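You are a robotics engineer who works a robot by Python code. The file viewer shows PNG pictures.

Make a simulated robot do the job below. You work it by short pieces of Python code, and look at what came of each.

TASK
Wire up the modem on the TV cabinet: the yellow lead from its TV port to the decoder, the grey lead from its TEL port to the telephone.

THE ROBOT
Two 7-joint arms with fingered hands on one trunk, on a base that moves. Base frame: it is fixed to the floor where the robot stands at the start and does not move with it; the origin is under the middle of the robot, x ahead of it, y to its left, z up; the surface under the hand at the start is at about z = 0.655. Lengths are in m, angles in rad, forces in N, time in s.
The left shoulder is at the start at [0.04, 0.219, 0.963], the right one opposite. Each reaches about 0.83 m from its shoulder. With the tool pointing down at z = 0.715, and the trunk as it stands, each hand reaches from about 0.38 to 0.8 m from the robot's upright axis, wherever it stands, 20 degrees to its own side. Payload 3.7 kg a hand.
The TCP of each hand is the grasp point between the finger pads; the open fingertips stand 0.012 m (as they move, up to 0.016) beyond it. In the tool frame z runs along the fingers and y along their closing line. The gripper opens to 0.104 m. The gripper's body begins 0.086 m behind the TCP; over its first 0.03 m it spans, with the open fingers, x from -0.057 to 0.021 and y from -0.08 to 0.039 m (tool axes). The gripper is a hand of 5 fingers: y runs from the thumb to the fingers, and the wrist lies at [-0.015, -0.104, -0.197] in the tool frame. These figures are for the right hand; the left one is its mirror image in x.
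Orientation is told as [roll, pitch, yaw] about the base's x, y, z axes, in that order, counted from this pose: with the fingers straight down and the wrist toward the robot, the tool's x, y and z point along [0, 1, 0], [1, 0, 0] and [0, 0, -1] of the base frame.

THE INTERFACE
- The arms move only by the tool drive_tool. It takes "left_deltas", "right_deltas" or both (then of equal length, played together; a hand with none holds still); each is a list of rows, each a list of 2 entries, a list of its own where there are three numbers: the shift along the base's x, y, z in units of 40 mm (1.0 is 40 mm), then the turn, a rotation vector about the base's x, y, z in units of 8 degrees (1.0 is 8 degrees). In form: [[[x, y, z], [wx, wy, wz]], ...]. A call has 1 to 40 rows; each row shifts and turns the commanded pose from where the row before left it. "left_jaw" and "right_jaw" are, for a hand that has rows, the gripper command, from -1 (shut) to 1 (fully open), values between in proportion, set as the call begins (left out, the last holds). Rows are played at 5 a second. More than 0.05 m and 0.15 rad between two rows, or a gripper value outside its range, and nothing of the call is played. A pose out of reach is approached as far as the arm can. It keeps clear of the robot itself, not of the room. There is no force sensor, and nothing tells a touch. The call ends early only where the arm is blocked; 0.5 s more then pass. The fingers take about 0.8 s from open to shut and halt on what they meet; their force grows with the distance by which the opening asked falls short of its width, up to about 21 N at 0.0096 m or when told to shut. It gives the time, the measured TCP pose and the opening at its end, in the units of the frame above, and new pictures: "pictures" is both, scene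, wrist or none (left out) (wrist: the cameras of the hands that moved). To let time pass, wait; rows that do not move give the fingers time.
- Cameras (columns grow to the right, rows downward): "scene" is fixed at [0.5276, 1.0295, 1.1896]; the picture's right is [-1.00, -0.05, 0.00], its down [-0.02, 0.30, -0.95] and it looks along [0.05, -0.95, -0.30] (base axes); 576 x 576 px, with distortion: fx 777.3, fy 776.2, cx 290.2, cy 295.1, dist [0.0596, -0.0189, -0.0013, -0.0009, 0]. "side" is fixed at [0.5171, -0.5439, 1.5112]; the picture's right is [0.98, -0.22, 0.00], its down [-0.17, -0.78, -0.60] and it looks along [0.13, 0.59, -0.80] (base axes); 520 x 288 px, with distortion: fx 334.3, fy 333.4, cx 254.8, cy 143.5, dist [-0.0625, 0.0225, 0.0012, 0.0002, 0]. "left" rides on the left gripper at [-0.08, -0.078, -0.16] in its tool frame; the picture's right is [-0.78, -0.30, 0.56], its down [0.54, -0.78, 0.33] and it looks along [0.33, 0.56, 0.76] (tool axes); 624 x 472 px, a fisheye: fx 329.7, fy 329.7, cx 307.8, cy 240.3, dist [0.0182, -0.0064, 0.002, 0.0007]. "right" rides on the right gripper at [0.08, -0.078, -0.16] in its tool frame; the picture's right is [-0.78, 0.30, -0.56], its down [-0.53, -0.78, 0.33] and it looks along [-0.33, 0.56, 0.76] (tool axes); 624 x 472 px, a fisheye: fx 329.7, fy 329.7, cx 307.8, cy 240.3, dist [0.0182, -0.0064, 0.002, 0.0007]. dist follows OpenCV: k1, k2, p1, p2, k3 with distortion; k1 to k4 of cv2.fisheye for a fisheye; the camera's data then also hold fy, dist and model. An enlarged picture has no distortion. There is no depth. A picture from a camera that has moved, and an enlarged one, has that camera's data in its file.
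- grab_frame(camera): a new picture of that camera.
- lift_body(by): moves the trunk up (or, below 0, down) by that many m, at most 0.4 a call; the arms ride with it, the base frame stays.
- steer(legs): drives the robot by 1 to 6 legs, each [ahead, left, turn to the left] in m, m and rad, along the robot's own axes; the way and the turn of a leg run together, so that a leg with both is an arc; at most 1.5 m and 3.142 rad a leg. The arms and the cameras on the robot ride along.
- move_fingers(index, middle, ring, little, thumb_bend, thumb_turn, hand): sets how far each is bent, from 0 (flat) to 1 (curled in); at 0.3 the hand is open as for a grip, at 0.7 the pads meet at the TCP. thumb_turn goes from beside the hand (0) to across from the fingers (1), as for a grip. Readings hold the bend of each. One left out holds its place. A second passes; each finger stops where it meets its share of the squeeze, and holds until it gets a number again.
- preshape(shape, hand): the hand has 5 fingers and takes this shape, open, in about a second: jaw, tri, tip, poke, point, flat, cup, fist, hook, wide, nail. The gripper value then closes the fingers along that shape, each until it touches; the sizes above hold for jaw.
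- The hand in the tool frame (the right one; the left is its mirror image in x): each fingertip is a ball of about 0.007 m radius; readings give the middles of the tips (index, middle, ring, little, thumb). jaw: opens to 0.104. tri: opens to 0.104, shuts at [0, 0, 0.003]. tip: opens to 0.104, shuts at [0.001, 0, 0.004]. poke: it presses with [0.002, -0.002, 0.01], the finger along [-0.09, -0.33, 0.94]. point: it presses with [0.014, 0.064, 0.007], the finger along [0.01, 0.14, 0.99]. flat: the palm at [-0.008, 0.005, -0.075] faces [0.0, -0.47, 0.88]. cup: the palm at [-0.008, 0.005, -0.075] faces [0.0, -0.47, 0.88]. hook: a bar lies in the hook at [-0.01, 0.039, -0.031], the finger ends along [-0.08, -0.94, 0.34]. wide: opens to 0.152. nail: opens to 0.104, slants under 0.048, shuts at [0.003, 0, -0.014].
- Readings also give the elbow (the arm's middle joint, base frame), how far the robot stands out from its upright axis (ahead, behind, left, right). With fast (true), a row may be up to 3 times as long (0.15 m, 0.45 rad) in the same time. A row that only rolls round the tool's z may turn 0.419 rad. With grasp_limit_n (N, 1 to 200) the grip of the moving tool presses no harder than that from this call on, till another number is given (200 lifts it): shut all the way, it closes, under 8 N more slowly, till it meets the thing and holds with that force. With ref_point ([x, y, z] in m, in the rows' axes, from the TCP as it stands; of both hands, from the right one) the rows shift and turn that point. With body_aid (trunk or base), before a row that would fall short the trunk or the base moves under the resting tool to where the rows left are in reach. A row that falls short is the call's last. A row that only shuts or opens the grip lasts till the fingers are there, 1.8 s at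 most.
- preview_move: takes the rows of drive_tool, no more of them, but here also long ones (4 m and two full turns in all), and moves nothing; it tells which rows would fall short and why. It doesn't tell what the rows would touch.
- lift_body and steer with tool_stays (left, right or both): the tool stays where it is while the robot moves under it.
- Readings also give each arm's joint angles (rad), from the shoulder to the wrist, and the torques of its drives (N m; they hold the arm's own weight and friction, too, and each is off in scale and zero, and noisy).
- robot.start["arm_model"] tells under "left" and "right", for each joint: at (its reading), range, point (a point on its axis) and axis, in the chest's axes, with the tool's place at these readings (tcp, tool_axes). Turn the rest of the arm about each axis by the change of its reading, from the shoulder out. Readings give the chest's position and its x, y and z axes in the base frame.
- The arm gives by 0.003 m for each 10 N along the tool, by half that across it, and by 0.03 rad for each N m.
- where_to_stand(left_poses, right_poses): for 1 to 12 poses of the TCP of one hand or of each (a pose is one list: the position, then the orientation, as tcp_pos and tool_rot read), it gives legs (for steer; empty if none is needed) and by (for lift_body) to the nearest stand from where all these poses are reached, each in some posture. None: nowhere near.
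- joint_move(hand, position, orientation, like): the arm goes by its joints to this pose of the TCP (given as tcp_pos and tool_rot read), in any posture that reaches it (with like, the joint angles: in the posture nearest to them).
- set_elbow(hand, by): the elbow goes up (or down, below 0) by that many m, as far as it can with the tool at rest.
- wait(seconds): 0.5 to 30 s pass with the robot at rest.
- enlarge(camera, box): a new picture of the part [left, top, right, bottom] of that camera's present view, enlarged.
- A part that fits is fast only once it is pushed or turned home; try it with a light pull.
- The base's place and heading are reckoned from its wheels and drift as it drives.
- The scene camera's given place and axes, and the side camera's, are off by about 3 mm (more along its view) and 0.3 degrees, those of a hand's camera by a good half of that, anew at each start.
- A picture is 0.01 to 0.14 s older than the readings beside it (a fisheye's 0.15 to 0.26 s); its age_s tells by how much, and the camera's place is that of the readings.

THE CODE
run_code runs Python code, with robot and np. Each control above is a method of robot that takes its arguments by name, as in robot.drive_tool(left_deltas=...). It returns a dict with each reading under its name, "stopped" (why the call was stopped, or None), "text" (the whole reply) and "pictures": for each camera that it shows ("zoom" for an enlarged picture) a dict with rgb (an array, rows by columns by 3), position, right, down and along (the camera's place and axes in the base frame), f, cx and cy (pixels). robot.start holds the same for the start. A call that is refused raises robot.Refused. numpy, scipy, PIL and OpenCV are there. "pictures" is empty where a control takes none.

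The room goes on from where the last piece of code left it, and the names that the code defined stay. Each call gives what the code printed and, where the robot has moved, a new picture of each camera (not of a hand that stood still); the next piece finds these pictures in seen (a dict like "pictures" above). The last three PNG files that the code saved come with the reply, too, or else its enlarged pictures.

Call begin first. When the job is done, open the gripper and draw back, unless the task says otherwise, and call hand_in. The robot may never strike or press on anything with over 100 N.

Request:
begin()

```text
The code runs in /workdir/runs/start0.
time_s: 0.0
left_tcp_pos: [0.4975, 0.1646, 1.0105]
left_tool_rot: [-0.001, 0.0, 0.0]
left_width: 0.1037
left_shape: jaw
left_bend: [0.3, 0.3, 0.3, 0.3, 0.3, 0.97]
left_fingertips: [[-0.0062, 0.0585, 0.0034], [0.0109, 0.0584, 0.0041], [0.0282, 0.0597, 0.0005], [0.0431, 0.057, -0.0188], [0.0004, -0.0591, 0.0023]]
left_joint angles: [1.667, 0.559, -0.833, 1.707, 1.126, -2.011, 0.873]
left_joint torques: [13.95, -0.55, 4.44, -0.79, -0.54, 0.39, 0.06]
left_elbow: [0.3149, 0.3764, 1.0018]
right_tcp_pos: [0.4298, -0.2803, 0.9562]
right_tool_rot: [0.0, 0.002, 0.0]
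right_width: 0.1036
right_shape: jaw
right_bend: [0.3, 0.3, 0.3, 0.3, 0.3, 0.97]
right_fingertips: [[0.006, 0.058, 0.003], [-0.0112, 0.0586, 0.0037], [-0.0282, 0.0585, 0.0006], [-0.043, 0.0567, -0.0198], [0.0, -0.0584, 0.0024]]
right_joint angles: [-0.129, 2.238, 0.469, 2.051, 1.836, -1.011, 0.806]
right_joint torques: [8.15, 6.41, 5.2, -4.3, -0.35, 0.52, 0.11]
right_elbow: [0.0832, -0.4639, 1.1647]
trunk travel left (down, up): [-0.2, 0.271]
robot x, y, heading: [0.0004, 0.0003, -0.0]
stands out: [0.574, 0.436, 0.452, 0.543]
chest position: [0.001, -0.0001, 0.962]
chest axes: [[1.0, 0.0, -0.0009], [0.0, 1.0, 0.0006], [0.0009, -0.0006, 1.0]]
at 0 s; pictures: scene, right, left, side
```

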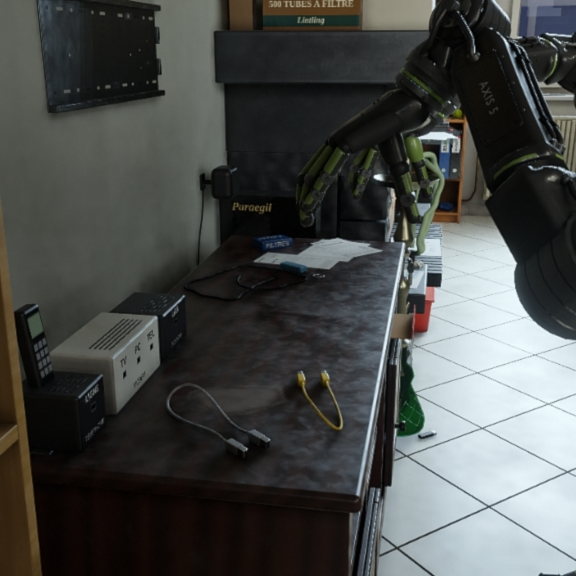

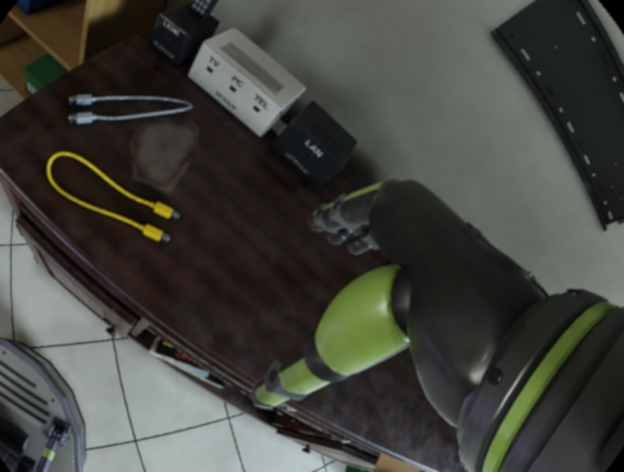

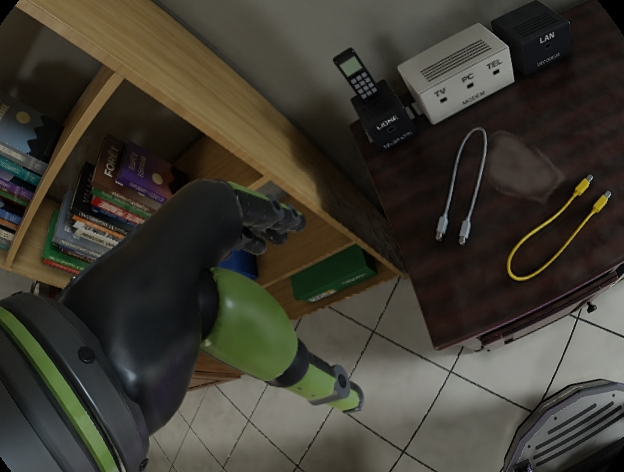

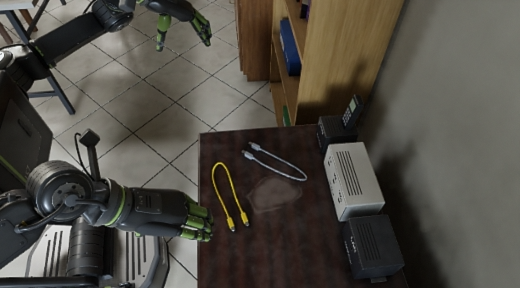

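```python
import json, time
s=robot.start
print(s.keys())
for k,v in s['pictures'].items():
    print(k,{a:(b if a!='rgb' else b.shape) for a,b in v.items()})
print(s['arm_model'])
from PIL import Image
z1=robot.enlarge(camera='scene',box=[0,280,200,480])
z2=robot.enlarge(camera='scene',box=[150,330,370,490])
z3=robot.enlarge(camera='left',box=[330,0,600,170])
print({a:(b if a!='rgb' else b.shape) for a,b in z1['pictures']['zoom'].items()})
print(z1['text'])
```

```text
dict_keys(['stopped', 'text', 'time_s', 'left_tcp_pos', 'left_tool_rot', 'left_width', 'left_shape', 'left_bend', 'left_fingertips', 'left_joint angles', 'left_joint torques', 'left_elbow', 'right_tcp_pos', 'right_tool_rot', 'right_width', 'right_shape', 'right_bend', 'right_fingertips', 'right_joint angles', 'right_joint torques', 'right_elbow', 'trunk travel left (down, up)', 'robot x, y, heading', 'stands out', 'chest position', 'chest axes', 'pictures', 'arm_model'])
scene {'position': array([0.5276, 1.0295, 1.1896]), 'right': array([-0.9987, -0.0505,  0.    ]), 'down': array([-0.0154,  0.3042, -0.9525]), 'along': array([ 0.0481, -0.9513, -0.3046]), 'f': 777.3, 'cx': 290.2, 'cy': 295.1, 'fy': 776.2, 'dist': array([ 0.0596, -0.0189, -0.0013, -0.0009,  0.    ]), 'model': 'radial', 'age_s': 0.081, 'rgb': (576, 576, 3)}
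right {'position': array([ 0.3507, -0.201 ,  1.116 ]), 'right': array([ 0.2961, -0.7767,  0.556 ]), 'down': array([-0.7766, -0.5347, -0.3333]), 'along': array([ 0.5561, -0.3331, -0.7614]), 'f': 329.7, 'cx': 307.8, 'cy': 240.3, 'fy': 329.7, 'dist': array([ 0.0182, -0.0064,  0.002 ,  0.0007]), 'model': 'fisheye', 'age_s': 0.192, 'rgb': (472, 624, 3)}
left {'position': array([0.4196, 0.0847, 1.1718]), 'right': array([-0.2971, -0.7754, -0.5571]), 'down': array([-0.777 ,  0.5355, -0.331 ]), 'along': array([ 0.5549,  0.3346, -0.7616]), 'f': 329.7, 'cx': 307.8, 'cy': 240.3, 'fy': 329.7, 'dist': array([ 0.0182, -0.0064,  0.002 ,  0.0007]), 'model': 'fisheye', 'age_s': 0.212, 'rgb': (472, 624, 3)}
side {'position': array([ 0.5171, -0.5439,  1.5112]), 'right': array([ 0.9762, -0.2167,  0.    ]), 'down': array([-0.1728, -0.7783, -0.6036]), 'along': array([ 0.1308,  0.5893, -0.7973]), 'f': 334.3, 'cx': 254.8, 'cy': 143.5, 'fy': 333.4, 'dist': array([-0.0625,  0.0225,  0.0012,  0.0002,  0.    ]), 'model': 'radial', 'age_s': 0.093, 'rgb': (288, 520, 3)}
{'left': {'at': [1.66644, 0.55781, -0.83182, 1.70623, 1.12626, -2.0101, 0.87249], 'range': [[-1.15192, 2.96706], [-0.40143, 2.56563], [-2.56563, 2.56563], [0.03491, 2.51327], [-2.86234, 2.86234], [-2.00713, 2.00713], [-3.00197, 3.00197]], 'point': [[0.0391, 0.1512, 0.0005], [0.0391, 0.2197, 0.0005], [0.1195, 0.2701, 0.0082], [0.3135, 0.3751, 0.0405], [0.3506, 0.319, 0.1088], [0.3919, 0.1812, 0.2464], [0.425, 0.1811, 0.2025]], 'axis': [[0.0, -1.0, 0.0006], [-0.0965, 0.0006, 0.9953], [-0.8444, -0.5294, -0.0815], [0.4262, -0.5718, -0.701], [-0.2076, 0.6924, -0.691], [-0.6117, -0.6431, -0.4607], [-0.6026, 0.0015, 0.798]], 'slides': [False, False, False, False, False, False, False], 'tcp': [0.4965, 0.1658, 0.0492], 'tool_axes': [[0.0007, 1.0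, -0.0014], [1.0, -0.0007, 0.001], [0.001, -0.0014, -1.0]]}, 'right': {'at': [-0.12881, 2.23769, 0.47019, 2.05146, 1.83521, -1.0102, 0.80704], 'range': [[-1.15192, 2.96706], [-0.40143, 2.56563], [-2.56563, 2.56563], [0.03491, 2.51327], [-2.86234, 2.86234], [-2.00713, 2.00713], [-3.00197, 3.00197]], 'point': [[0.0391, -0.15, 0.0007], [0.0391, -0.2186, 0.0008], [0.0467, -0.2933, 0.0592], [0.0828, -0.4621, 0.2003], [0.1666, -0.4161, 0.2067], [0.3234, -0.2943, 0.1924], [0.3566, -0.2943, 0.1485]], 'axis': [[0.0, -1.0, 0.0006], [-0.9918, 0.0001, 0.1276], [0.0789, -0.7854, 0.614], [-0.3599, 0.5519, 0.7522], [0.7878, 0.6117, -0.0718], [0.5765, -0.6913, 0.4356], [0.6025, -0.0005, -0.7981]], 'slides': [False, False, False, False, False, False, False], 'tcp': [0.4281, -0.2794, -0.0048], 'tool_axes': [[-0.0001, 1.0, -0.0006], [1.0, 0.0001, 0.0008], [0.0008, -0.0006, -1.0]]}}
{'position': array([0.5276, 1.0295, 1.1896]), 'right': array([-0.9987, -0.0505,  0.    ]), 'down': array([-0.0154,  0.3042, -0.9525]), 'along': array([ 0.0481, -0.9513, -0.3046]), 'f': 2242.3, 'cx': 832.3, 'cy': 43.5, 'age_s': 0.081, 'rgb': (576, 576, 3)}
2.88 times; it has an f, cx and cy of its own
at 0 s; pictures: 002_zoom.png, 003_zoom.png, 004_zoom.png
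```

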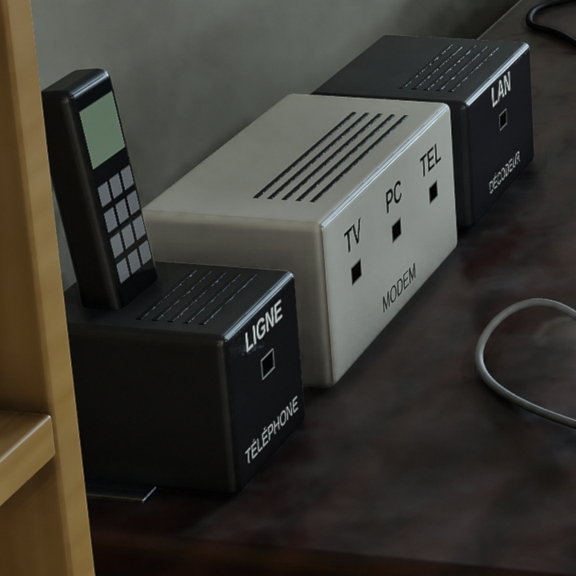

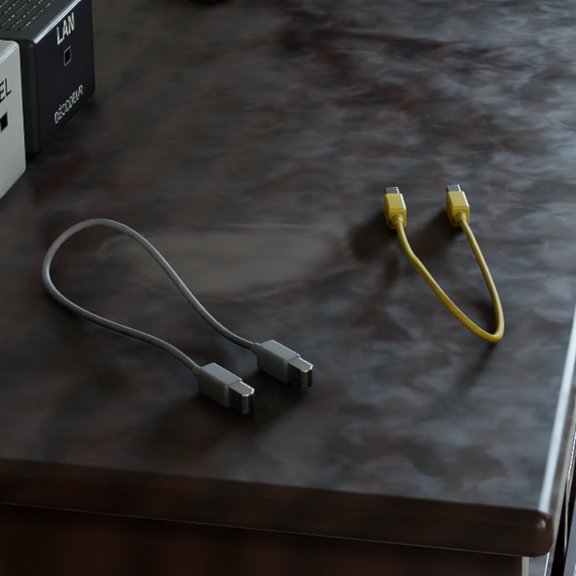

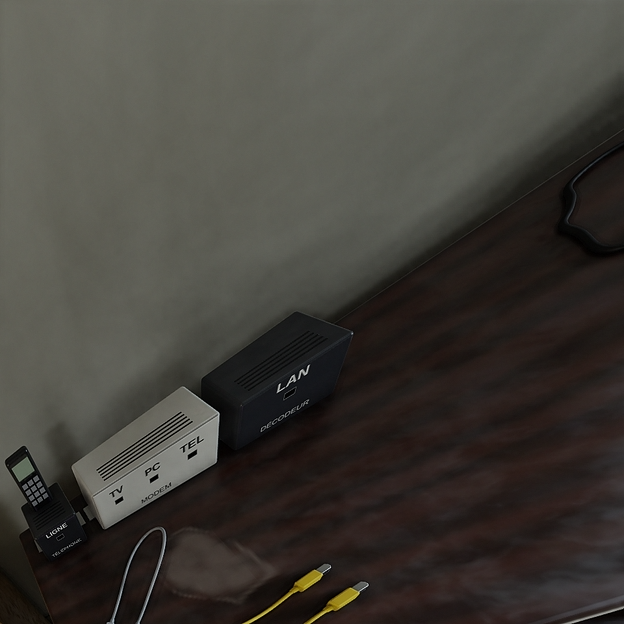

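```python
import cv2
from scipy.spatial.transform import Rotation as Rot
np.set_printoptions(precision=4,suppress=True,linewidth=150)
def camR(c): return np.array([c['right'],c['down'],c['along']])
def camK(c): return np.array([[c['f'],0,c['cx']],[0,c.get('fy',c['f']),c['cy']],[0,0,1.]])
def ray(c,uv):
    p=np.array(uv,float).reshape(1,1,2); m=c.get('model')
    if m=='fisheye': n=cv2.fisheye.undistortPoints(p,camK(c),np.array(c['dist'],float))[0,0]
    elif m=='radial': n=cv2.undistortPoints(p,camK(c),np.array(c['dist'],float))[0,0]
    else: n=np.array([(uv[0]-c['cx'])/c['f'],(uv[1]-c['cy'])/c.get('fy',c['f'])])
    d=camR(c).T@np.array([n[0],n[1],1.]); return np.array(c['position']),d/np.linalg.norm(d)
def proj(c,P):
    P=np.atleast_2d(np.array(P,float)); X=(P-c['position'])@camR(c).T; m=c.get('model')
    if m=='fisheye': u=cv2.fisheye.projectPoints(X.reshape(-1,1,3),np.zeros(3),np.zeros(3),camK(c),np.array(c['dist'],float))[0].reshape(-1,2)
    elif m=='radial': u=cv2.projectPoints(X.reshape(-1,1,3),np.zeros(3),np.zeros(3),camK(c),np.array(c['dist'],float))[0].reshape(-1,2)
    else: u=np.c_[c['f']*X[:,0]/X[:,2]+c['cx'],c.get('fy',c['f'])*X[:,1]/X[:,2]+c['cy']]
    return u if len(u)>1 else u[0]
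def onz(c,uv,z):
    o,d=ray(c,uv); return o+d*(z-o[2])/d[2]
def tri(obs):
    A=np.zeros((3,3));b=np.zeros(3);rs=[]
    for c,uv in obs:
        o,d=ray(c,uv);M=np.eye(3)-np.outer(d,d);A+=M;b+=M@o;rs.append((o,M))
    P=np.linalg.solve(A,b); return P,[round(float(np.linalg.norm(M@(P-o)))*1000,1) for o,M in rs]
Z={}
def zoom(name,cam,box):
    z=robot.enlarge(camera=cam,box=[int(round(x)) for x in box])['pictures']['zoom'];Z[name]=z;return z
def zoomat(name,cam,P,half,c=None):
    c=c or robot.grab_frame(camera=cam)['pictures'][cam]
    u=proj(c,P);H,W=c['rgb'].shape[:2]
    x=min(max(u[0],half),W-half);y=min(max(u[1],half),H-half)
    return zoom(name,cam,[x-half,y-half,x+half,y+half])
def save(name,img,gamma=1.0):
    if isinstance(img,dict): img=img['rgb']
    if gamma!=1: img=(255*(img/255.)**gamma).astype(np.uint8)
    Image.fromarray(img).save(name+'.png')
Z['s_ports']=z1['pictures']['zoom'];Z['s_leads']=z2['pictures']['zoom'];Z['l0']=z3['pictures']['zoom']
save('a',zoom('s_grey','scene',[200,400,296,496]),0.7)
save('b',zoom('s_yel','scene',[270,340,366,436]),0.7)
save('c',zoom('side_all','side',[200,110,400,288]),0.7)
print({a:(b if a!='rgb' else b.shape) for a,b in Z['l0'].items()})
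```

```text
{'position': array([0.4196, 0.0847, 1.1718]), 'right': array([-0.2971, -0.7754, -0.5571]), 'down': array([-0.777 ,  0.5355, -0.331 ]), 'along': array([ 0.5549,  0.3346, -0.7616]), 'f': 300.6, 'cx': -20.7, 'cy': 644.4, 'age_s': 0.212, 'rgb': (624, 624, 3)}
at 0 s; pictures: a.png, b.png, c.png
```

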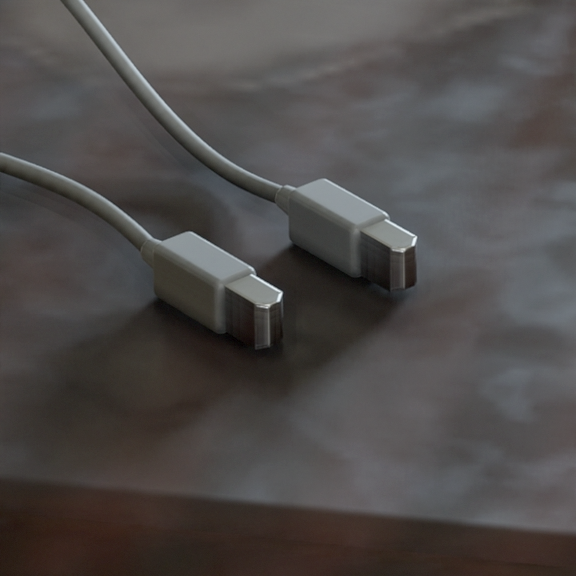

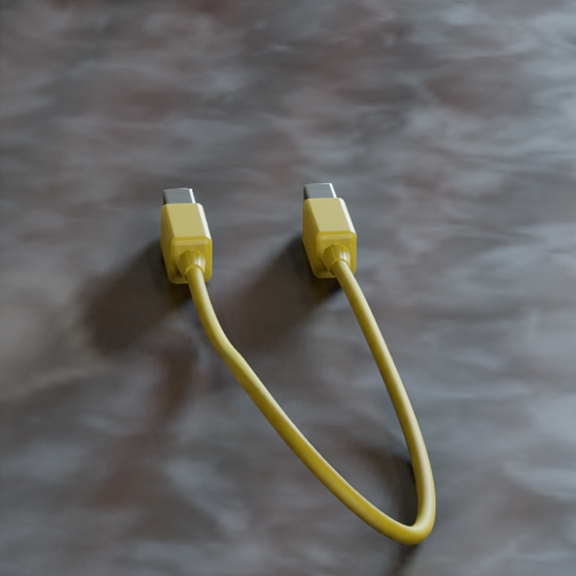

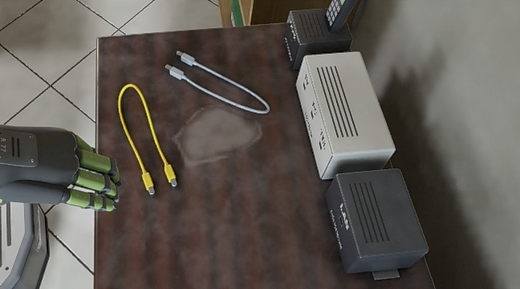

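```python
S=s['pictures']
ports_s={'LIGNE':(268,364),'TV':(356,271),'PC':(396,230),'TEL':(433,191),'LAN':(503,120)}
ports_l={'LIGNE':(60,537),'TV':(119,500),'PC':(154,479),'TEL':(192,455),'LAN':(289,394)}
ports_r={'TV':(209,69),'PC':(233,88),'TEL':(256,109)}
P0={}
for k in ports_s:
    o=[(Z['s_ports'],ports_s[k]),(Z['l0'],ports_l[k])]
    P0[k]=tri(o)[0];print(k,tri(o))
    if k in ports_r: print('   ',tri(o+[(S['right'],ports_r[k])]))
for n,a,b in [('y1',(392,191),(327,567)),('y2',(454,189),(364,585))]:
    print(n,tri([(Z['s_leads'],a),(Z['l0'],b)]))
save('a',zoom('l_grey','left',[415,185,495,265]),0.7)
save('b',zoom('l_yel','left',[555,155,624,224]),0.7)
save('c',zoom('r_yel','right',[125,180,205,260]),0.7)
```

```text
LIGNE (array([0.8558, 0.0472, 0.7081]), [2.9, 2.9])
TV (array([ 0.8412, -0.0667,  0.7081]), [2.7, 2.7])
    (array([ 0.8423, -0.068 ,  0.7079]), [3.5, 2.2, 1.7])
PC (array([ 0.8331, -0.1256,  0.7073]), [2.2, 2.2])
    (array([ 0.835 , -0.1276,  0.7074]), [3.8, 1.5, 3.4])
TEL (array([ 0.8252, -0.1842,  0.7079]), [2.2, 2.2])
    (array([ 0.8268, -0.1867,  0.7072]), [3.2, 2.0, 2.2])
LAN (array([ 0.8088, -0.3125,  0.7071]), [2.8, 2.8])
y1 (array([ 0.575 , -0.1837,  0.6641]), [2.6, 2.6])
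y2 (array([ 0.5352, -0.19  ,  0.6635]), [2.7, 2.7])
at 0 s; pictures: a.png, b.png, c.png
```

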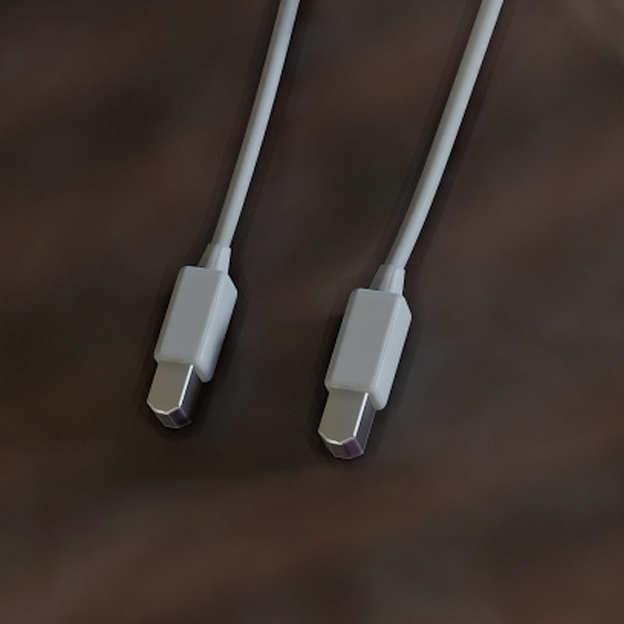

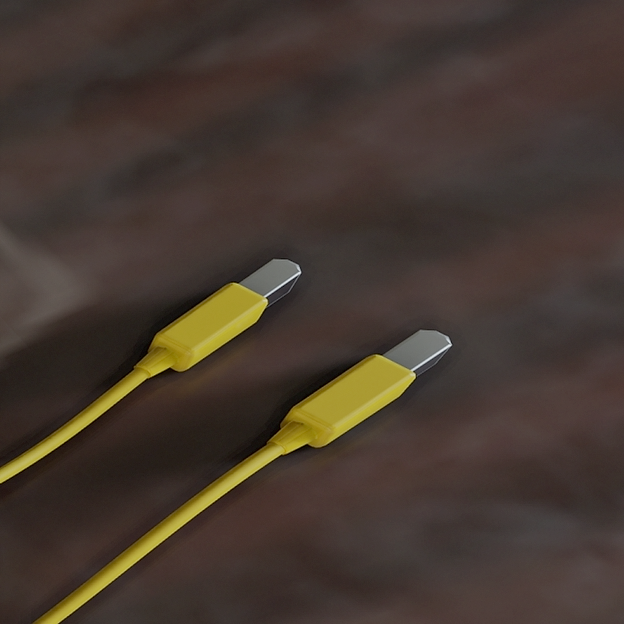

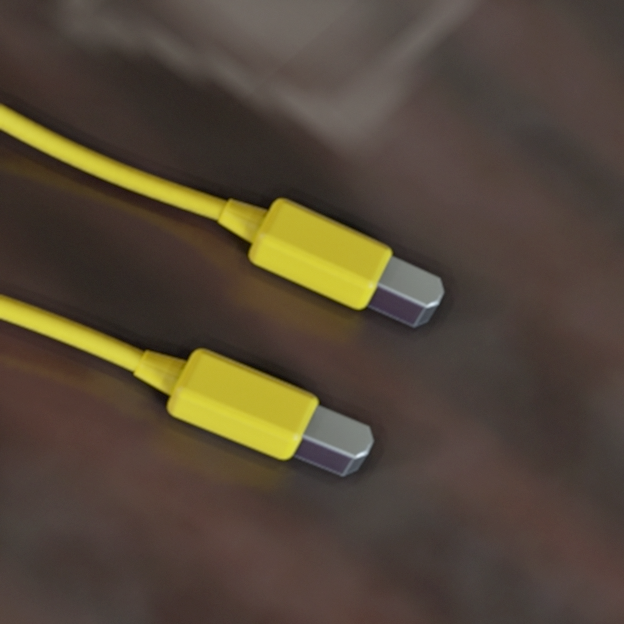

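```python
save('a',zoomat('l_TV','left',P0['TV'],40,S['left']),0.7)
save('b',zoomat('l_LIGNE','left',P0['LIGNE'],40,S['left']),0.5)
save('c',zoomat('r_TEL','right',P0['TEL'],40,S['right']),0.7)
```

```text
at 0 s; pictures: a.png, b.png, c.png
```

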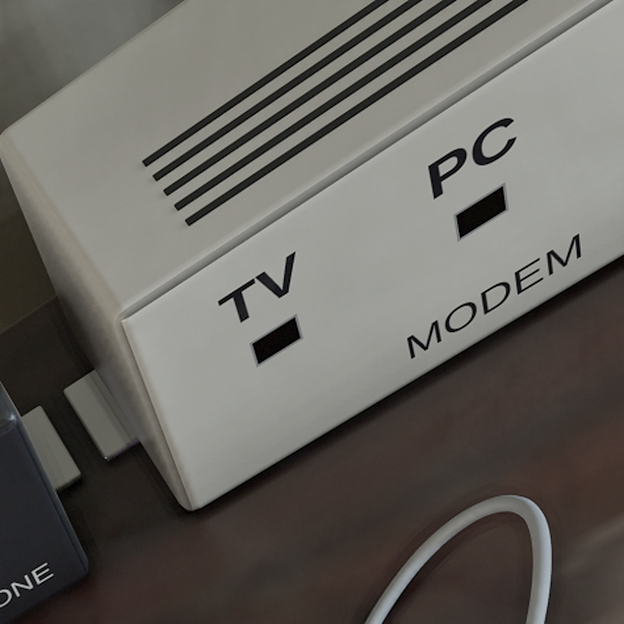

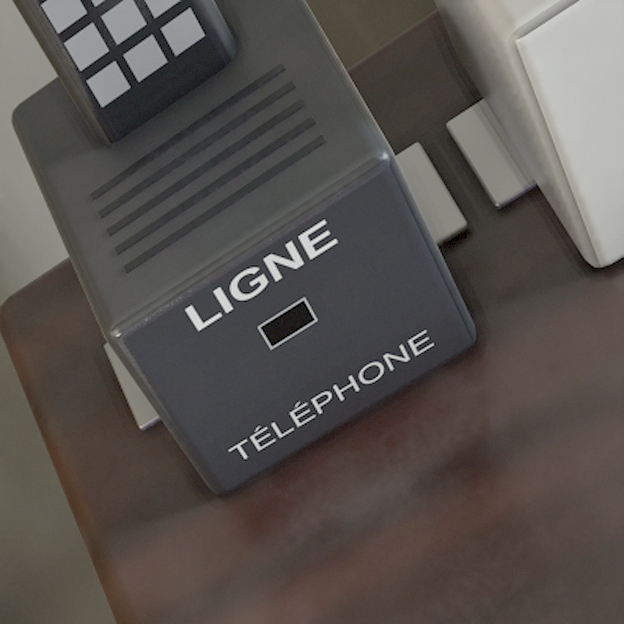

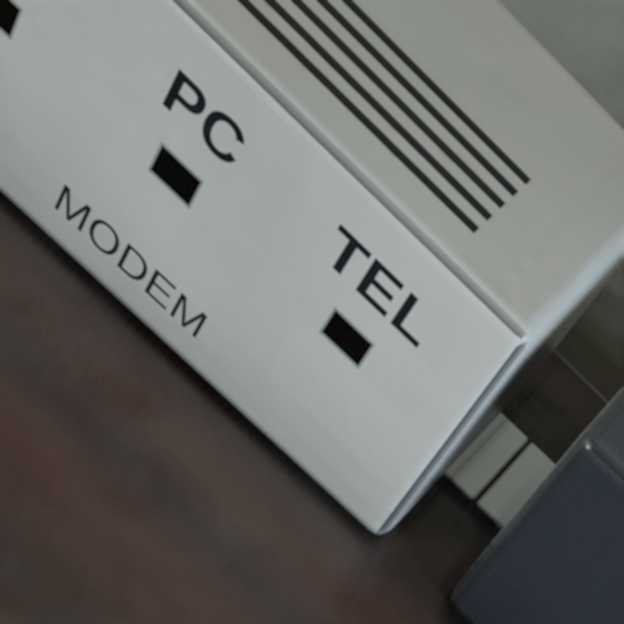

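```python
pp=np.array([P0[k] for k in P0]);t=pp[0]-pp[-1];t[2]=0;t/=np.linalg.norm(t);nin=np.array([t[1],-t[0],0]);print(t,nin,np.degrees(np.arctan2(nin[1],nin[0])))
def onpl(c,uv,p,n):
    o,d=ray(c,uv);return o+d*((p-o)@n)/(d@n)
for nm,k,pts in [('l_TV','TV',[(253,344),(295,318),(299,338),(258,363)]),('l_TV','PC',[(457,215),(503,187),(506,209),(461,237)]),('l_LIGNE','LIGNE',[(261,327),(304,300),(314,320),(271,346)]),('r_TEL','TEL',[(336,313),(371,344),(359,363),(323,331)])]:
    q=np.array([onpl(Z[nm],u,P0[k],nin) for u in pts]);print(k,q.mean(0),np.round(np.c_[(q-q.mean(0))@t,q[:,2]-q[:,2].mean()]*1000,1).tolist())
# plug
for nm,pts in [('l_grey',[(351,289),(400,294),(373,391),(325,386)]),('l_grey',[(181,266),(226,271),(197,363),(154,359)]),('r_yel',[(279,198),(392,248),(379,279),(265,228)]),('r_yel',[(197,348),(319,397),(303,433),(181,385)])]:
    q=np.array([onz(Z[nm],u,0.670) for u in pts]);print(nm,q.mean(0),np.linalg.norm(q-np.roll(q,-1,0),axis=1))
for nm,pts in [('l_grey',[(331,390),(366,393),(353,436),(319,431)]),('r_yel',[(318,406),(370,426),(356,455),(303,434)])]:
    q=np.array([onz(Z[nm],u,0.668) for u in pts]);print(nm,q.mean(0),np.linalg.norm(q-np.roll(q,-1,0),axis=1))
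c=Z['s_grey']
a=onz(c,(222,283),0.670);d=np.linalg.norm(a-c['position']);print(a,d,'body h',(334-283)*d/c['f']/np.cos(0.45),'nose h',(347-307)*d/c['f']/np.cos(0.45))
```

```text
[0.1295 0.9916 0.    ] [ 0.9916 -0.1295  0.    ] -7.4394037816064875
TV [ 0.8413 -0.0662  0.7113] [[6.2, 4.2], [-6.5, 4.0], [-6.1, -4.2], [6.4, -4.0]]
PC [ 0.8332 -0.1252  0.7116] [[6.3, 4.4], [-6.3, 4.1], [-6.3, -4.3], [6.3, -4.2]]
LIGNE [0.8558 0.047  0.7116] [[6.3, 4.3], [-6.6, 4.3], [-6.3, -4.4], [6.6, -4.2]]
TEL [ 0.8245 -0.1892  0.7122] [[6.0, 3.6], [-6.0, 4.2], [-6.2, -3.6], [6.3, -4.2]]
l_grey [0.6295 0.044  0.67  ] [0.0107 0.0247 0.0104 0.025 ]
l_grey [0.658  0.0718 0.67  ] [0.0108 0.0247 0.0102 0.0253]
r_yel [ 0.5773 -0.1632  0.67  ] [0.0246 0.0083 0.0246 0.008 ]
r_yel [ 0.5377 -0.1692  0.67  ] [0.0249 0.0089 0.0246 0.0089]
l_grey [0.6172 0.0569 0.668 ] [0.0076 0.0109 0.0074 0.0105]
r_yel [ 0.5406 -0.1872  0.668 ] [0.011  0.0074 0.0111 0.0072]
[0.6475 0.0888 0.67  ] 1.0813006158020977 body h 0.013102688667961895 nose h 0.010276618563107368
at 0 s; pictures: none, as the robot has not moved
```

```python
R0=np.array([[0,1,0],[1,0,0],[0,0,-1.]]).T
last=s
def rpy2R(r): return Rot.from_euler('xyz',r).as_matrix()@R0
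def R2rpy(R): return Rot.from_matrix(R@R0.T).as_euler('xyz')
def upd(r):
    global last
    last={**last,**r}
    if r.get('stopped'): print('STOPPED',r['stopped'])
    return r
def pose(h): return np.array(last[h+'_tcp_pos'],float),rpy2R(last[h+'_tool_rot'])
def rows_between(p0,Ra,p1,Rb,step=0.03,rstep=0.12,n=None):
    dp=np.array(p1)-p0;rv=Rot.from_matrix(Rb@Ra.T).as_rotvec()
    n=n or max(1,int(np.ceil(max(np.linalg.norm(dp)/step,np.linalg.norm(rv)/rstep))))
    return [[(dp/n/0.04).tolist(),(rv/n/np.radians(8)).tolist()]]*n
def play(h,rows,jaw=None,**kw):
    for i in range(0,len(rows),40):
        a={h+'_deltas':rows[i:i+40],**kw}
        if jaw is not None: a[h+'_jaw']=jaw
        r=upd(robot.drive_tool(**a))
        if r.get('stopped'): break
    return r
def goto(h,p=None,R=None,step=0.03,rstep=0.12,jaw=None,**kw):
    p0,Ra=pose(h);p=p0 if p is None else np.array(p,float);R=Ra if R is None else R
    r=play(h,rows_between(p0,Ra,p,R,step,rstep),jaw,**kw)
    p1,R1=pose(h);print(h,'at',p1,'err mm',np.round((p1-p)*1000,1),'deg',np.round(np.degrees(Rot.from_matrix(R1@R.T).as_rotvec()),2),'w',last[h+'_width'])
    return r
def shift(h,d,rv=(0,0,0),step=0.02,rstep=0.1,jaw=None,**kw):
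    d=np.array(d,float);rv=np.array(rv,float)
    n=max(1,int(np.ceil(max(np.linalg.norm(d)/step,np.linalg.norm(rv)/rstep))))
    return play(h,[[(d/n/0.04).tolist(),(rv/n/np.radians(8)).tolist()]]*n,jaw,**kw)
def grip(h,j,**kw):
    r=play(h,[[[0,0,0],[0,0,0]]],j,**kw);print(h,'width',last[h+'_width'],'bend',last[h+'_bend'],'\n tips',last[h+'_fingertips']);return r
def prev(h,*ps):
    p0,Ra=pose(h);rows=[]
    for p,R in ps:
        rows+=rows_between(p0,Ra,p,R,0.06,0.25);p0,Ra=np.array(p,float),R
    return robot.preview_move(**{h+'_deltas':rows})['text']
def frame(cam): return robot.grab_frame(camera=cam)['pictures'][cam]
ims=[]
for sh in ['tri','tip','nail']:
    upd(robot.preshape(shape=sh,hand='left'));print(sh,last['left_bend'],last['left_fingertips'])
    grip('left',-0.4);grip('left',-0.78)
    a=zoomat('t','scene',pose('left')[0]+[-0.02,0,0.04],90)['rgb'];b=zoom('t2','left',[190,140,430,380])['rgb']
    save('sh_'+sh,np.hstack([a,cv2.resize(b,(576,576))]),0.6)
    grip('left',1)
```

```text
tri [0.31, 0.3, 0.92, 0.92, 0.3, 0.97] [[-0.008, 0.0582, 0.0031], [0.0084, 0.059, 0.0039], [0.0245, -0.0079, -0.05], [0.0351, -0.0089, -0.0558], [0.0004, -0.0591, 0.0023]]
left width 0.0315 bend [0.58, 0.58, 0.95, 0.96, 0.58, 1.0] 
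 tips [[-0.0096, 0.023, 0.0042], [0.0077, 0.0231, 0.0031], [0.0242, -0.007, -0.0552], [0.0364, -0.0076, -0.0628], [0.0003, -0.0246, 0.0024]]
left width 0.0111 bend [0.7, 0.7, 0.97, 0.98, 0.65, 1.0] 
 tips [[-0.0089, 0.0071, 0.0019], [0.0098, 0.009, 0.0022], [0.0252, -0.0072, -0.0577], [0.0359, -0.0072, -0.0656], [-0.0005, -0.005, -0.0007]]
left width 0.1038 bend [0.3, 0.3, 0.95, 0.96, 0.3, 0.97] 
 tips [[-0.0096, 0.0585, 0.0035], [0.0094, 0.0587, 0.0033], [0.0254, -0.0067, -0.055], [0.0375, -0.0086, -0.0622], [0.0, -0.0601, 0.0016]]
tip [0.31, 0.92, 0.95, 0.96, 0.3, 0.97] [[-0.0013, 0.0579, 0.002], [0.0095, -0.0036, -0.0468], [0.0254, -0.0067, -0.055], [0.0375, -0.0086, -0.0622], [0.0, -0.0601, 0.0016]]
left width 0.0272 bend [0.61, 0.94, 0.95, 0.97, 0.59, 1.0] 
 tips [[-0.0011, 0.0195, 0.0048], [0.0094, -0.0038, -0.0481], [0.0249, -0.007, -0.0566], [0.036, -0.0082, -0.0618], [-0.0004, -0.0203, 0.0018]]
left width 0.0117 bend [0.65, 0.93, 0.95, 0.96, 0.65, 1.0] 
 tips [[-0.0007, 0.0118, 0.0043], [0.0094, -0.0033, -0.0468], [0.0257, -0.0076, -0.0555], [0.036, -0.0082, -0.0618], [-0.0004, -0.0133, 0.0037]]
left width 0.0935 bend [0.31, 0.93, 0.95, 0.96, 0.34, 0.98] 
 tips [[0.0004, 0.0568, 0.0018], [0.0089, -0.0043, -0.0473], [0.0257, -0.0076, -0.0555], [0.036, -0.0076, -0.0614], [-0.0008, -0.0587, 0.002]]
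nail [0.31, 0.93, 0.95, 0.96, 0.34, 0.98] [[0.0004, 0.0568, 0.0018], [0.0089, -0.0043, -0.0473], [0.0257, -0.0076, -0.0555], [0.036, -0.0076, -0.0614], [-0.0008, -0.0587, 0.002]]
left width 0.0319 bend [0.7, 0.93, 0.95, 0.96, 0.5, 1.0] 
 tips [[-0.0021, 0.0225, -0.0137], [0.0088, -0.0043, -0.048], [0.0257, -0.0076, -0.0555], [0.036, -0.0076, -0.0614], [-0.0013, -0.0242, -0.0151]]
left width 0.0127 bend [0.74, 0.93, 0.95, 0.96, 0.5, 1.0] 
 tips [[-0.0044, 0.0116, -0.014], [0.0091, -0.0043, -0.0466], [0.0257, -0.0076, -0.0555], [0.0366, -0.0078, -0.0618], [-0.0027, -0.0138, -0.0145]]
left width 0.0919 bend [0.31, 0.93, 0.95, 0.96, 0.34, 0.97] 
 tips [[0.0002, 0.0579, 0.0016], [0.0091, -0.0043, -0.0466], [0.0257, -0.0076, -0.0555], [0.0366, -0.0078, -0.0618], [-0.0008, -0.0592, 0.0022]]
at 25 s; pictures: scene, left, side, sh_tri.png, sh_tip.png, sh_nail.png
```

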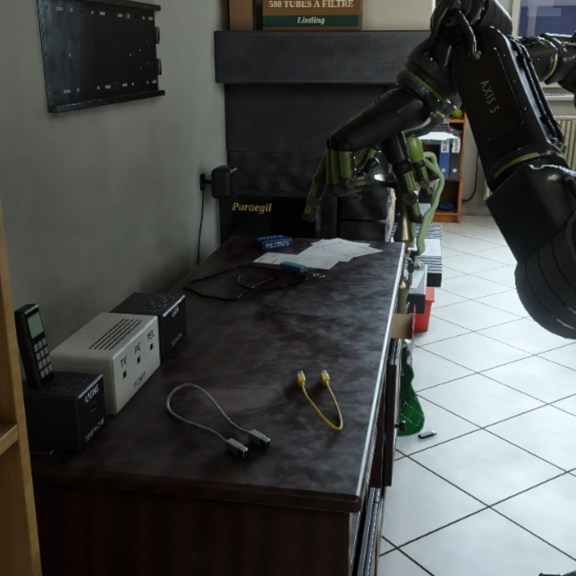

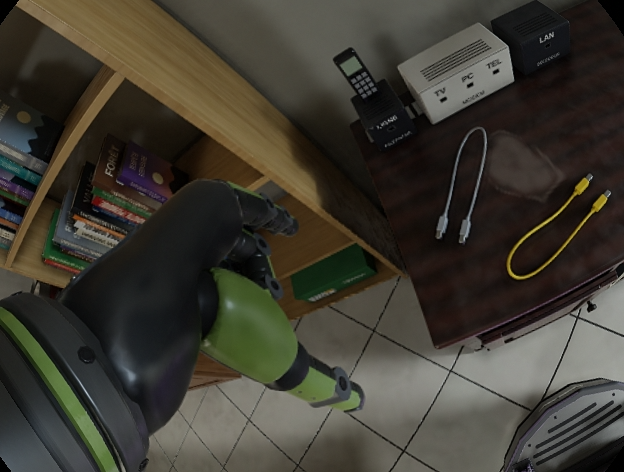

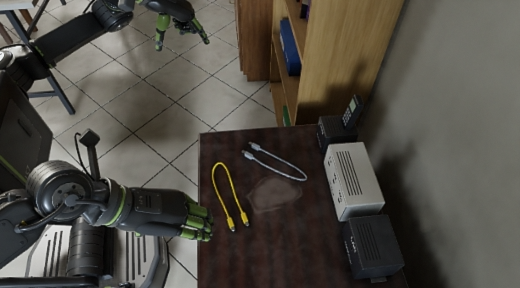

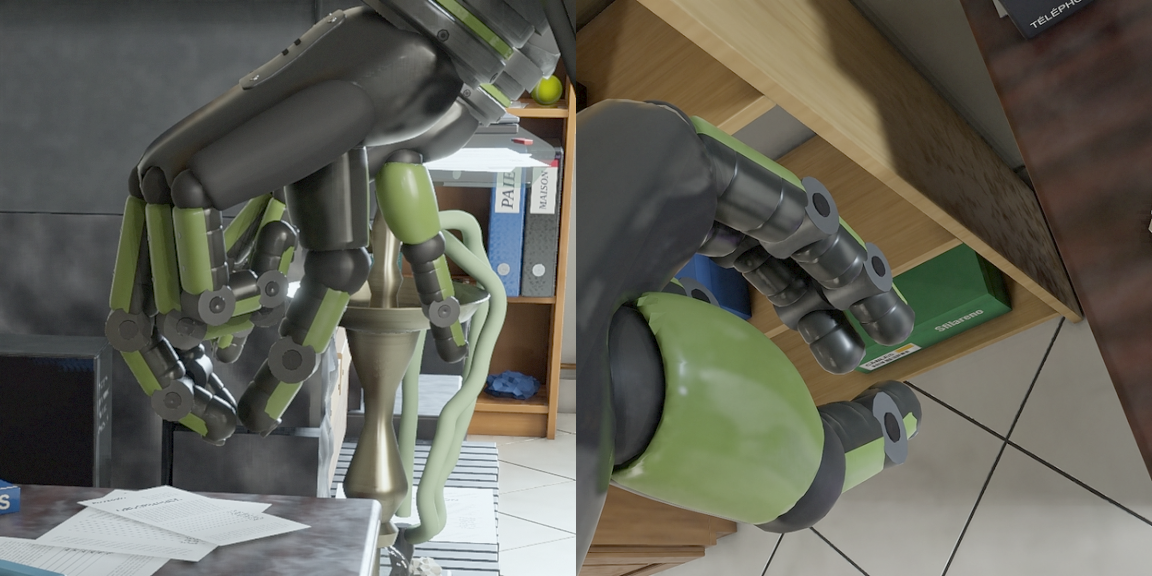

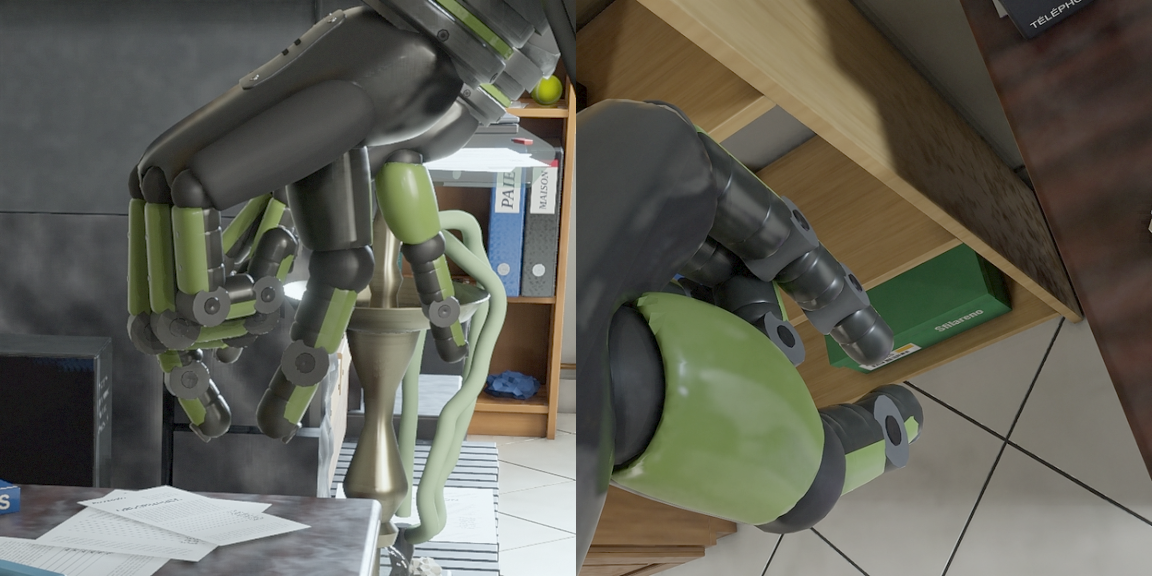

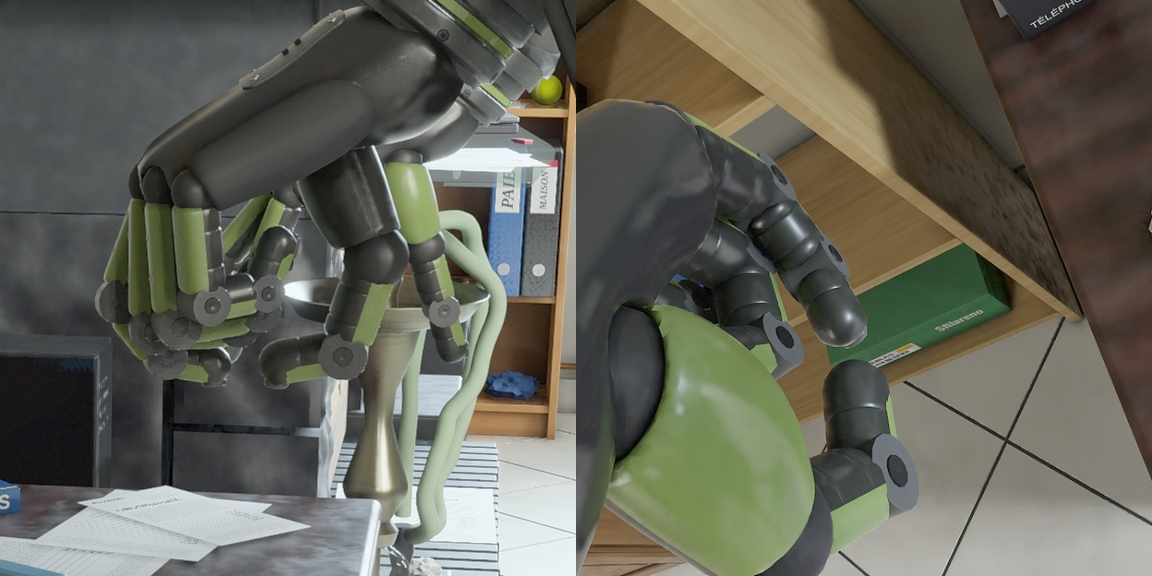

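```python
for n,u in [('shelf foot',(402,274)),]: print(n,onz(S['left'],u,0))
for n,u in [('tbl front-left',(436,350)),('tbl back-left',(350,125)),('tbl front',(622,262))]: print(n,onz(S['left'],u,0.655))
for n,u in [('tbl front-left',(200,133)),('tbl front',(198,287)),('tbl left',(318,124))]: print('side',n,onz(S['side'],u,0.655))
for n,u in [('tbl front-left',(358,500)),('tbl fr',(404,244))]: print('scene',n,onz(S['scene'],u,0.655))
print('shelf edge',tri([(S['left'],(250,140)),(S['side'],(305,80))]))
# shelf vertical edge from the azimuths
for cam,us in [('scene',[(0,200),(22,400),(40,570)]),('side',[(312,0),(300,110)]),('left',[(30,0),(400,274),(140,0),(340,190)])]:
    for u in us:
        o,d=ray(S[cam],u);print(cam,u,'az',np.degrees(np.arctan2(d[1],d[0])).round(1),o[:2])
print('modem top L',tri([(Z['s_ports'],(322,224)),(Z['l_TV'],(120,318))]))
print('modem bot L',tri([(Z['s_ports'],(332,386)),(Z['l_TV'],(192,509))]))
print('phone top L',tri([(Z['s_ports'],(226,340)),(Z['l_LIGNE'],(113,335))]))
print('phone top R',tri([(Z['s_ports'],(292,274)),(Z['l_LIGNE'],(387,158))]))
print('handset top',tri([(Z['s_ports'],(72,95)),(Z['l0'],(6,462))]))
print('dec top R',tri([(Z['s_ports'],(528,44)),(Z['l0'],(353,331))]))
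# cable lengths
gy=[(444,214),(450,190),(456,160),(463,143),(472,130),(481,128),(486,136),(483,160),(477,190),(468,219)]
ye=[(575,196),(560,210),(535,229),(515,246),(509,262),(513,276),(526,278),(545,268),(570,240),(594,211)]
for nm,pl in [('grey',gy),('yel',ye)]:
    q=np.array([onz(S['left'],u,0.658) for u in pl]);print(nm,np.linalg.norm(np.diff(q,axis=0),axis=1).sum());print(q[:,:2].round(3).tolist())
```

```text
shelf foot [0.8901 0.2833 0.    ]
tbl front-left [0.4873 0.1771 0.655 ]
tbl back-left [0.9973 0.1099 0.655 ]
tbl front [ 0.4437 -0.1409  0.655 ]
side tbl front-left [0.4906 0.1706 0.655 ]
side tbl front [ 0.4264 -0.3114  0.655 ]
side tbl left [0.8834 0.1235 0.655 ]
scene tbl front-left [0.4864 0.1864 0.655 ]
scene tbl fr [ 0.3135 -1.1323  0.655 ]
shelf edge (array([0.8514, 0.2141, 0.8453]), [50.0, 50.0])
scene (0, 200) az -66.6 [0.5276 1.0295]
scene (22, 400) az -66.5 [0.5276 1.0295]
scene (40, 570) az -66.5 [0.5276 1.0295]
side (312, 0) az 67.2 [ 0.5171 -0.5439]
side (300, 110) az 66.3 [ 0.5171 -0.5439]
left (30, 0) az 21.8 [0.4196 0.0847]
left (400, 274) az 23.4 [0.4196 0.0847]
left (140, 0) az 12.6 [0.4196 0.0847]
left (340, 190) az 15.2 [0.4196 0.0847]
modem top L (array([ 0.8465, -0.0297,  0.7503]), [2.5, 2.5])
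modem bot L (array([ 0.8481, -0.0298,  0.6581]), [2.9, 2.9])
phone top L (array([0.8617, 0.0861, 0.7391]), [2.7, 2.7])
phone top R (array([0.8527, 0.0069, 0.7381]), [2.4, 2.4])
handset top (array([0.9363, 0.0544, 0.8506]), [5.0, 5.0])
dec top R (array([ 0.8033, -0.3757,  0.7389]), [3.7, 3.7])
grey 0.3857979335276259
[[0.677, 0.058], [0.71, 0.025], [0.754, -0.017], [0.776, -0.049], [0.788, -0.08], [0.78, -0.096], [0.759, -0.092], [0.722, -0.056], [0.68, -0.013], [0.645, 0.029]]
yel 0.36215715617306865
[[0.571, -0.142], [0.568, -0.105], [0.567, -0.052], [0.562, -0.009], [0.547, 0.013], [0.525, 0.019], [0.511, 0.004], [0.507, -0.03], [0.52, -0.088], [0.533, -0.152]]
at 25 s; pictures: none, as the robot has not moved
```

```python
UP=np.array([0,0,1.])
def dirv(deg): return np.array([np.cos(np.radians(deg)),np.sin(np.radians(deg)),0])
def toolR(h,a,y,th):
    a=np.array(a,float)/np.linalg.norm(a);y=np.array(y,float);y=y-a*(a@y);y/=np.linalg.norm(y)
    z0=np.cross(a,y)*(1 if h=='right' else -1);th=np.radians(th)
    z=z0*np.cos(th)+a*np.sin(th);return np.array([np.cross(y,z),y,z]).T
def pickR(h,a,th): return toolR(h,a,np.cross(a,UP)*(1 if h=='right' else -1),th)
def P6(p,R): return [float(x) for x in list(p)+list(R2rpy(R))]
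for k in P0: P0[k][2]=0.711
rp=[P6([0.658,0.072,0.666],pickR('right',dirv(135),30)),P6(P0['LIGNE']-0.012*nin,toolR('right',nin,-UP,30)),P6(P0['LIGNE']-0.08*nin+[0,0,0.05],toolR('right',nin,-UP,30)),P6(P0['TEL']-0.012*nin,toolR('right',nin,-UP,30))]
lp=[P6([0.577,-0.163,0.666],pickR('left',dirv(-80),30)),P6(P0['TV']-0.012*nin,toolR('left',nin,-UP,30)),P6(P0['LAN']-0.012*nin,toolR('left',nin,-UP,30))]
for p in rp: print('R',np.round(p,2),robot.where_to_stand(right_poses=[p])['text'])
print('Rall',robot.where_to_stand(right_poses=rp)['text'])
for p in lp: print('L',np.round(p,2),robot.where_to_stand(left_poses=[p])['text'])
print('Lall',robot.where_to_stand(left_poses=lp)['text'])
print('all',robot.where_to_stand(left_poses=lp,right_poses=rp)['text'])
for zz in (0.05,0.15,0.25): print(zz,onz(S['side'],(168,262),zz),onz(S['left'],(600,380),zz),onz(S['left'],(540,405),zz),onz(S['right'],(80,410),zz))
print('knob',tri([(S['left'],(592,307)),(S['right'],(111,329))]))
```

```text
code8:10: UserWarning: Gimbal lock detected. Setting third angle to zero since it is not possible to uniquely determine all angles.
  rp=[P6([0.658,0.072,0.666],pickR('right',dirv(135),30)),P6(P0['LIGNE']-0.012*nin,toolR('right',nin,-UP,30)),P6(P0['LIGNE']-0.08*nin+[0,0,0.05],toolR('right',nin,-UP,30)),P6(P0['TEL']-0.012*nin,toolR('right',nin,-UP,30))]
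code8:11: UserWarning: Gimbal lock detected. Setting third angle to zero since it is not possible to uniquely determine all angles.
  lp=[P6([0.577,-0.163,0.666],pickR('left',dirv(-80),30)),P6(P0['TV']-0.012*nin,toolR('left',nin,-UP,30)),P6(P0['LAN']-0.012*nin,toolR('left',nin,-UP,30))]
R [0.66 0.07 0.67 0.52 0.   0.79] legs: [[0.15, 0.075, 0.0]]
by: -0.1
R [0.84 0.05 0.71 2.22 1.57 0.  ] legs: [[0.15, 0.075, 0.0], [0.0, 0.0, 0.262]]
by: 0.0
R [0.78 0.06 0.76 2.22 1.57 0.  ] legs: [[0.15, 0.0, 0.0]]
by: 0.0
R [ 0.81 -0.18  0.71  2.22  1.57  0.  ] legs: [[0.15, 0.0, 0.0], [0.0, 0.0, 0.262]]
by: 0.0
Rall legs: [[0.15, 0.0, 0.0], [0.0, 0.0, 0.262]]
by: -0.1
L [ 0.58 -0.16  0.67 -0.52  0.    0.17] legs: [[0.0, -0.075, 0.0]]
by: 0.0
L [ 0.83 -0.07  0.71 -1.96  1.57  0.  ] legs: [[0.15, 0.0, 0.0], [0.0, 0.0, -0.524]]
by: 0.0
L [ 0.8  -0.31  0.71 -1.96  1.57  0.  ] legs: [[0.15, -0.3, 0.0], [0.0, 0.0, -0.262]]
by: 0.0
Lall legs: [[0.075, 0.0, 0.0], [0.0, 0.0, -1.047]]
by: 0.0
all legs: None
by: None
0.05 [ 0.2469 -0.0154  0.05  ] [ 0.2063 -0.1446  0.05  ] [0.241 0.058 0.05 ] [ 0.1757 -0.1911  0.05  ]
0.15 [ 0.2654 -0.0516  0.15  ] [ 0.2253 -0.1242  0.15  ] [0.2569 0.0604 0.15  ] [ 0.1921 -0.192   0.15  ]
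0.25 [ 0.2839 -0.0878  0.25  ] [ 0.2443 -0.1037  0.25  ] [0.2728 0.0627 0.25  ] [ 0.2085 -0.1929  0.25  ]
knob (array([ 0.4207, -0.1736,  0.2599]), [4.0, 4.0])
at 28 s; pictures: scene, side
```

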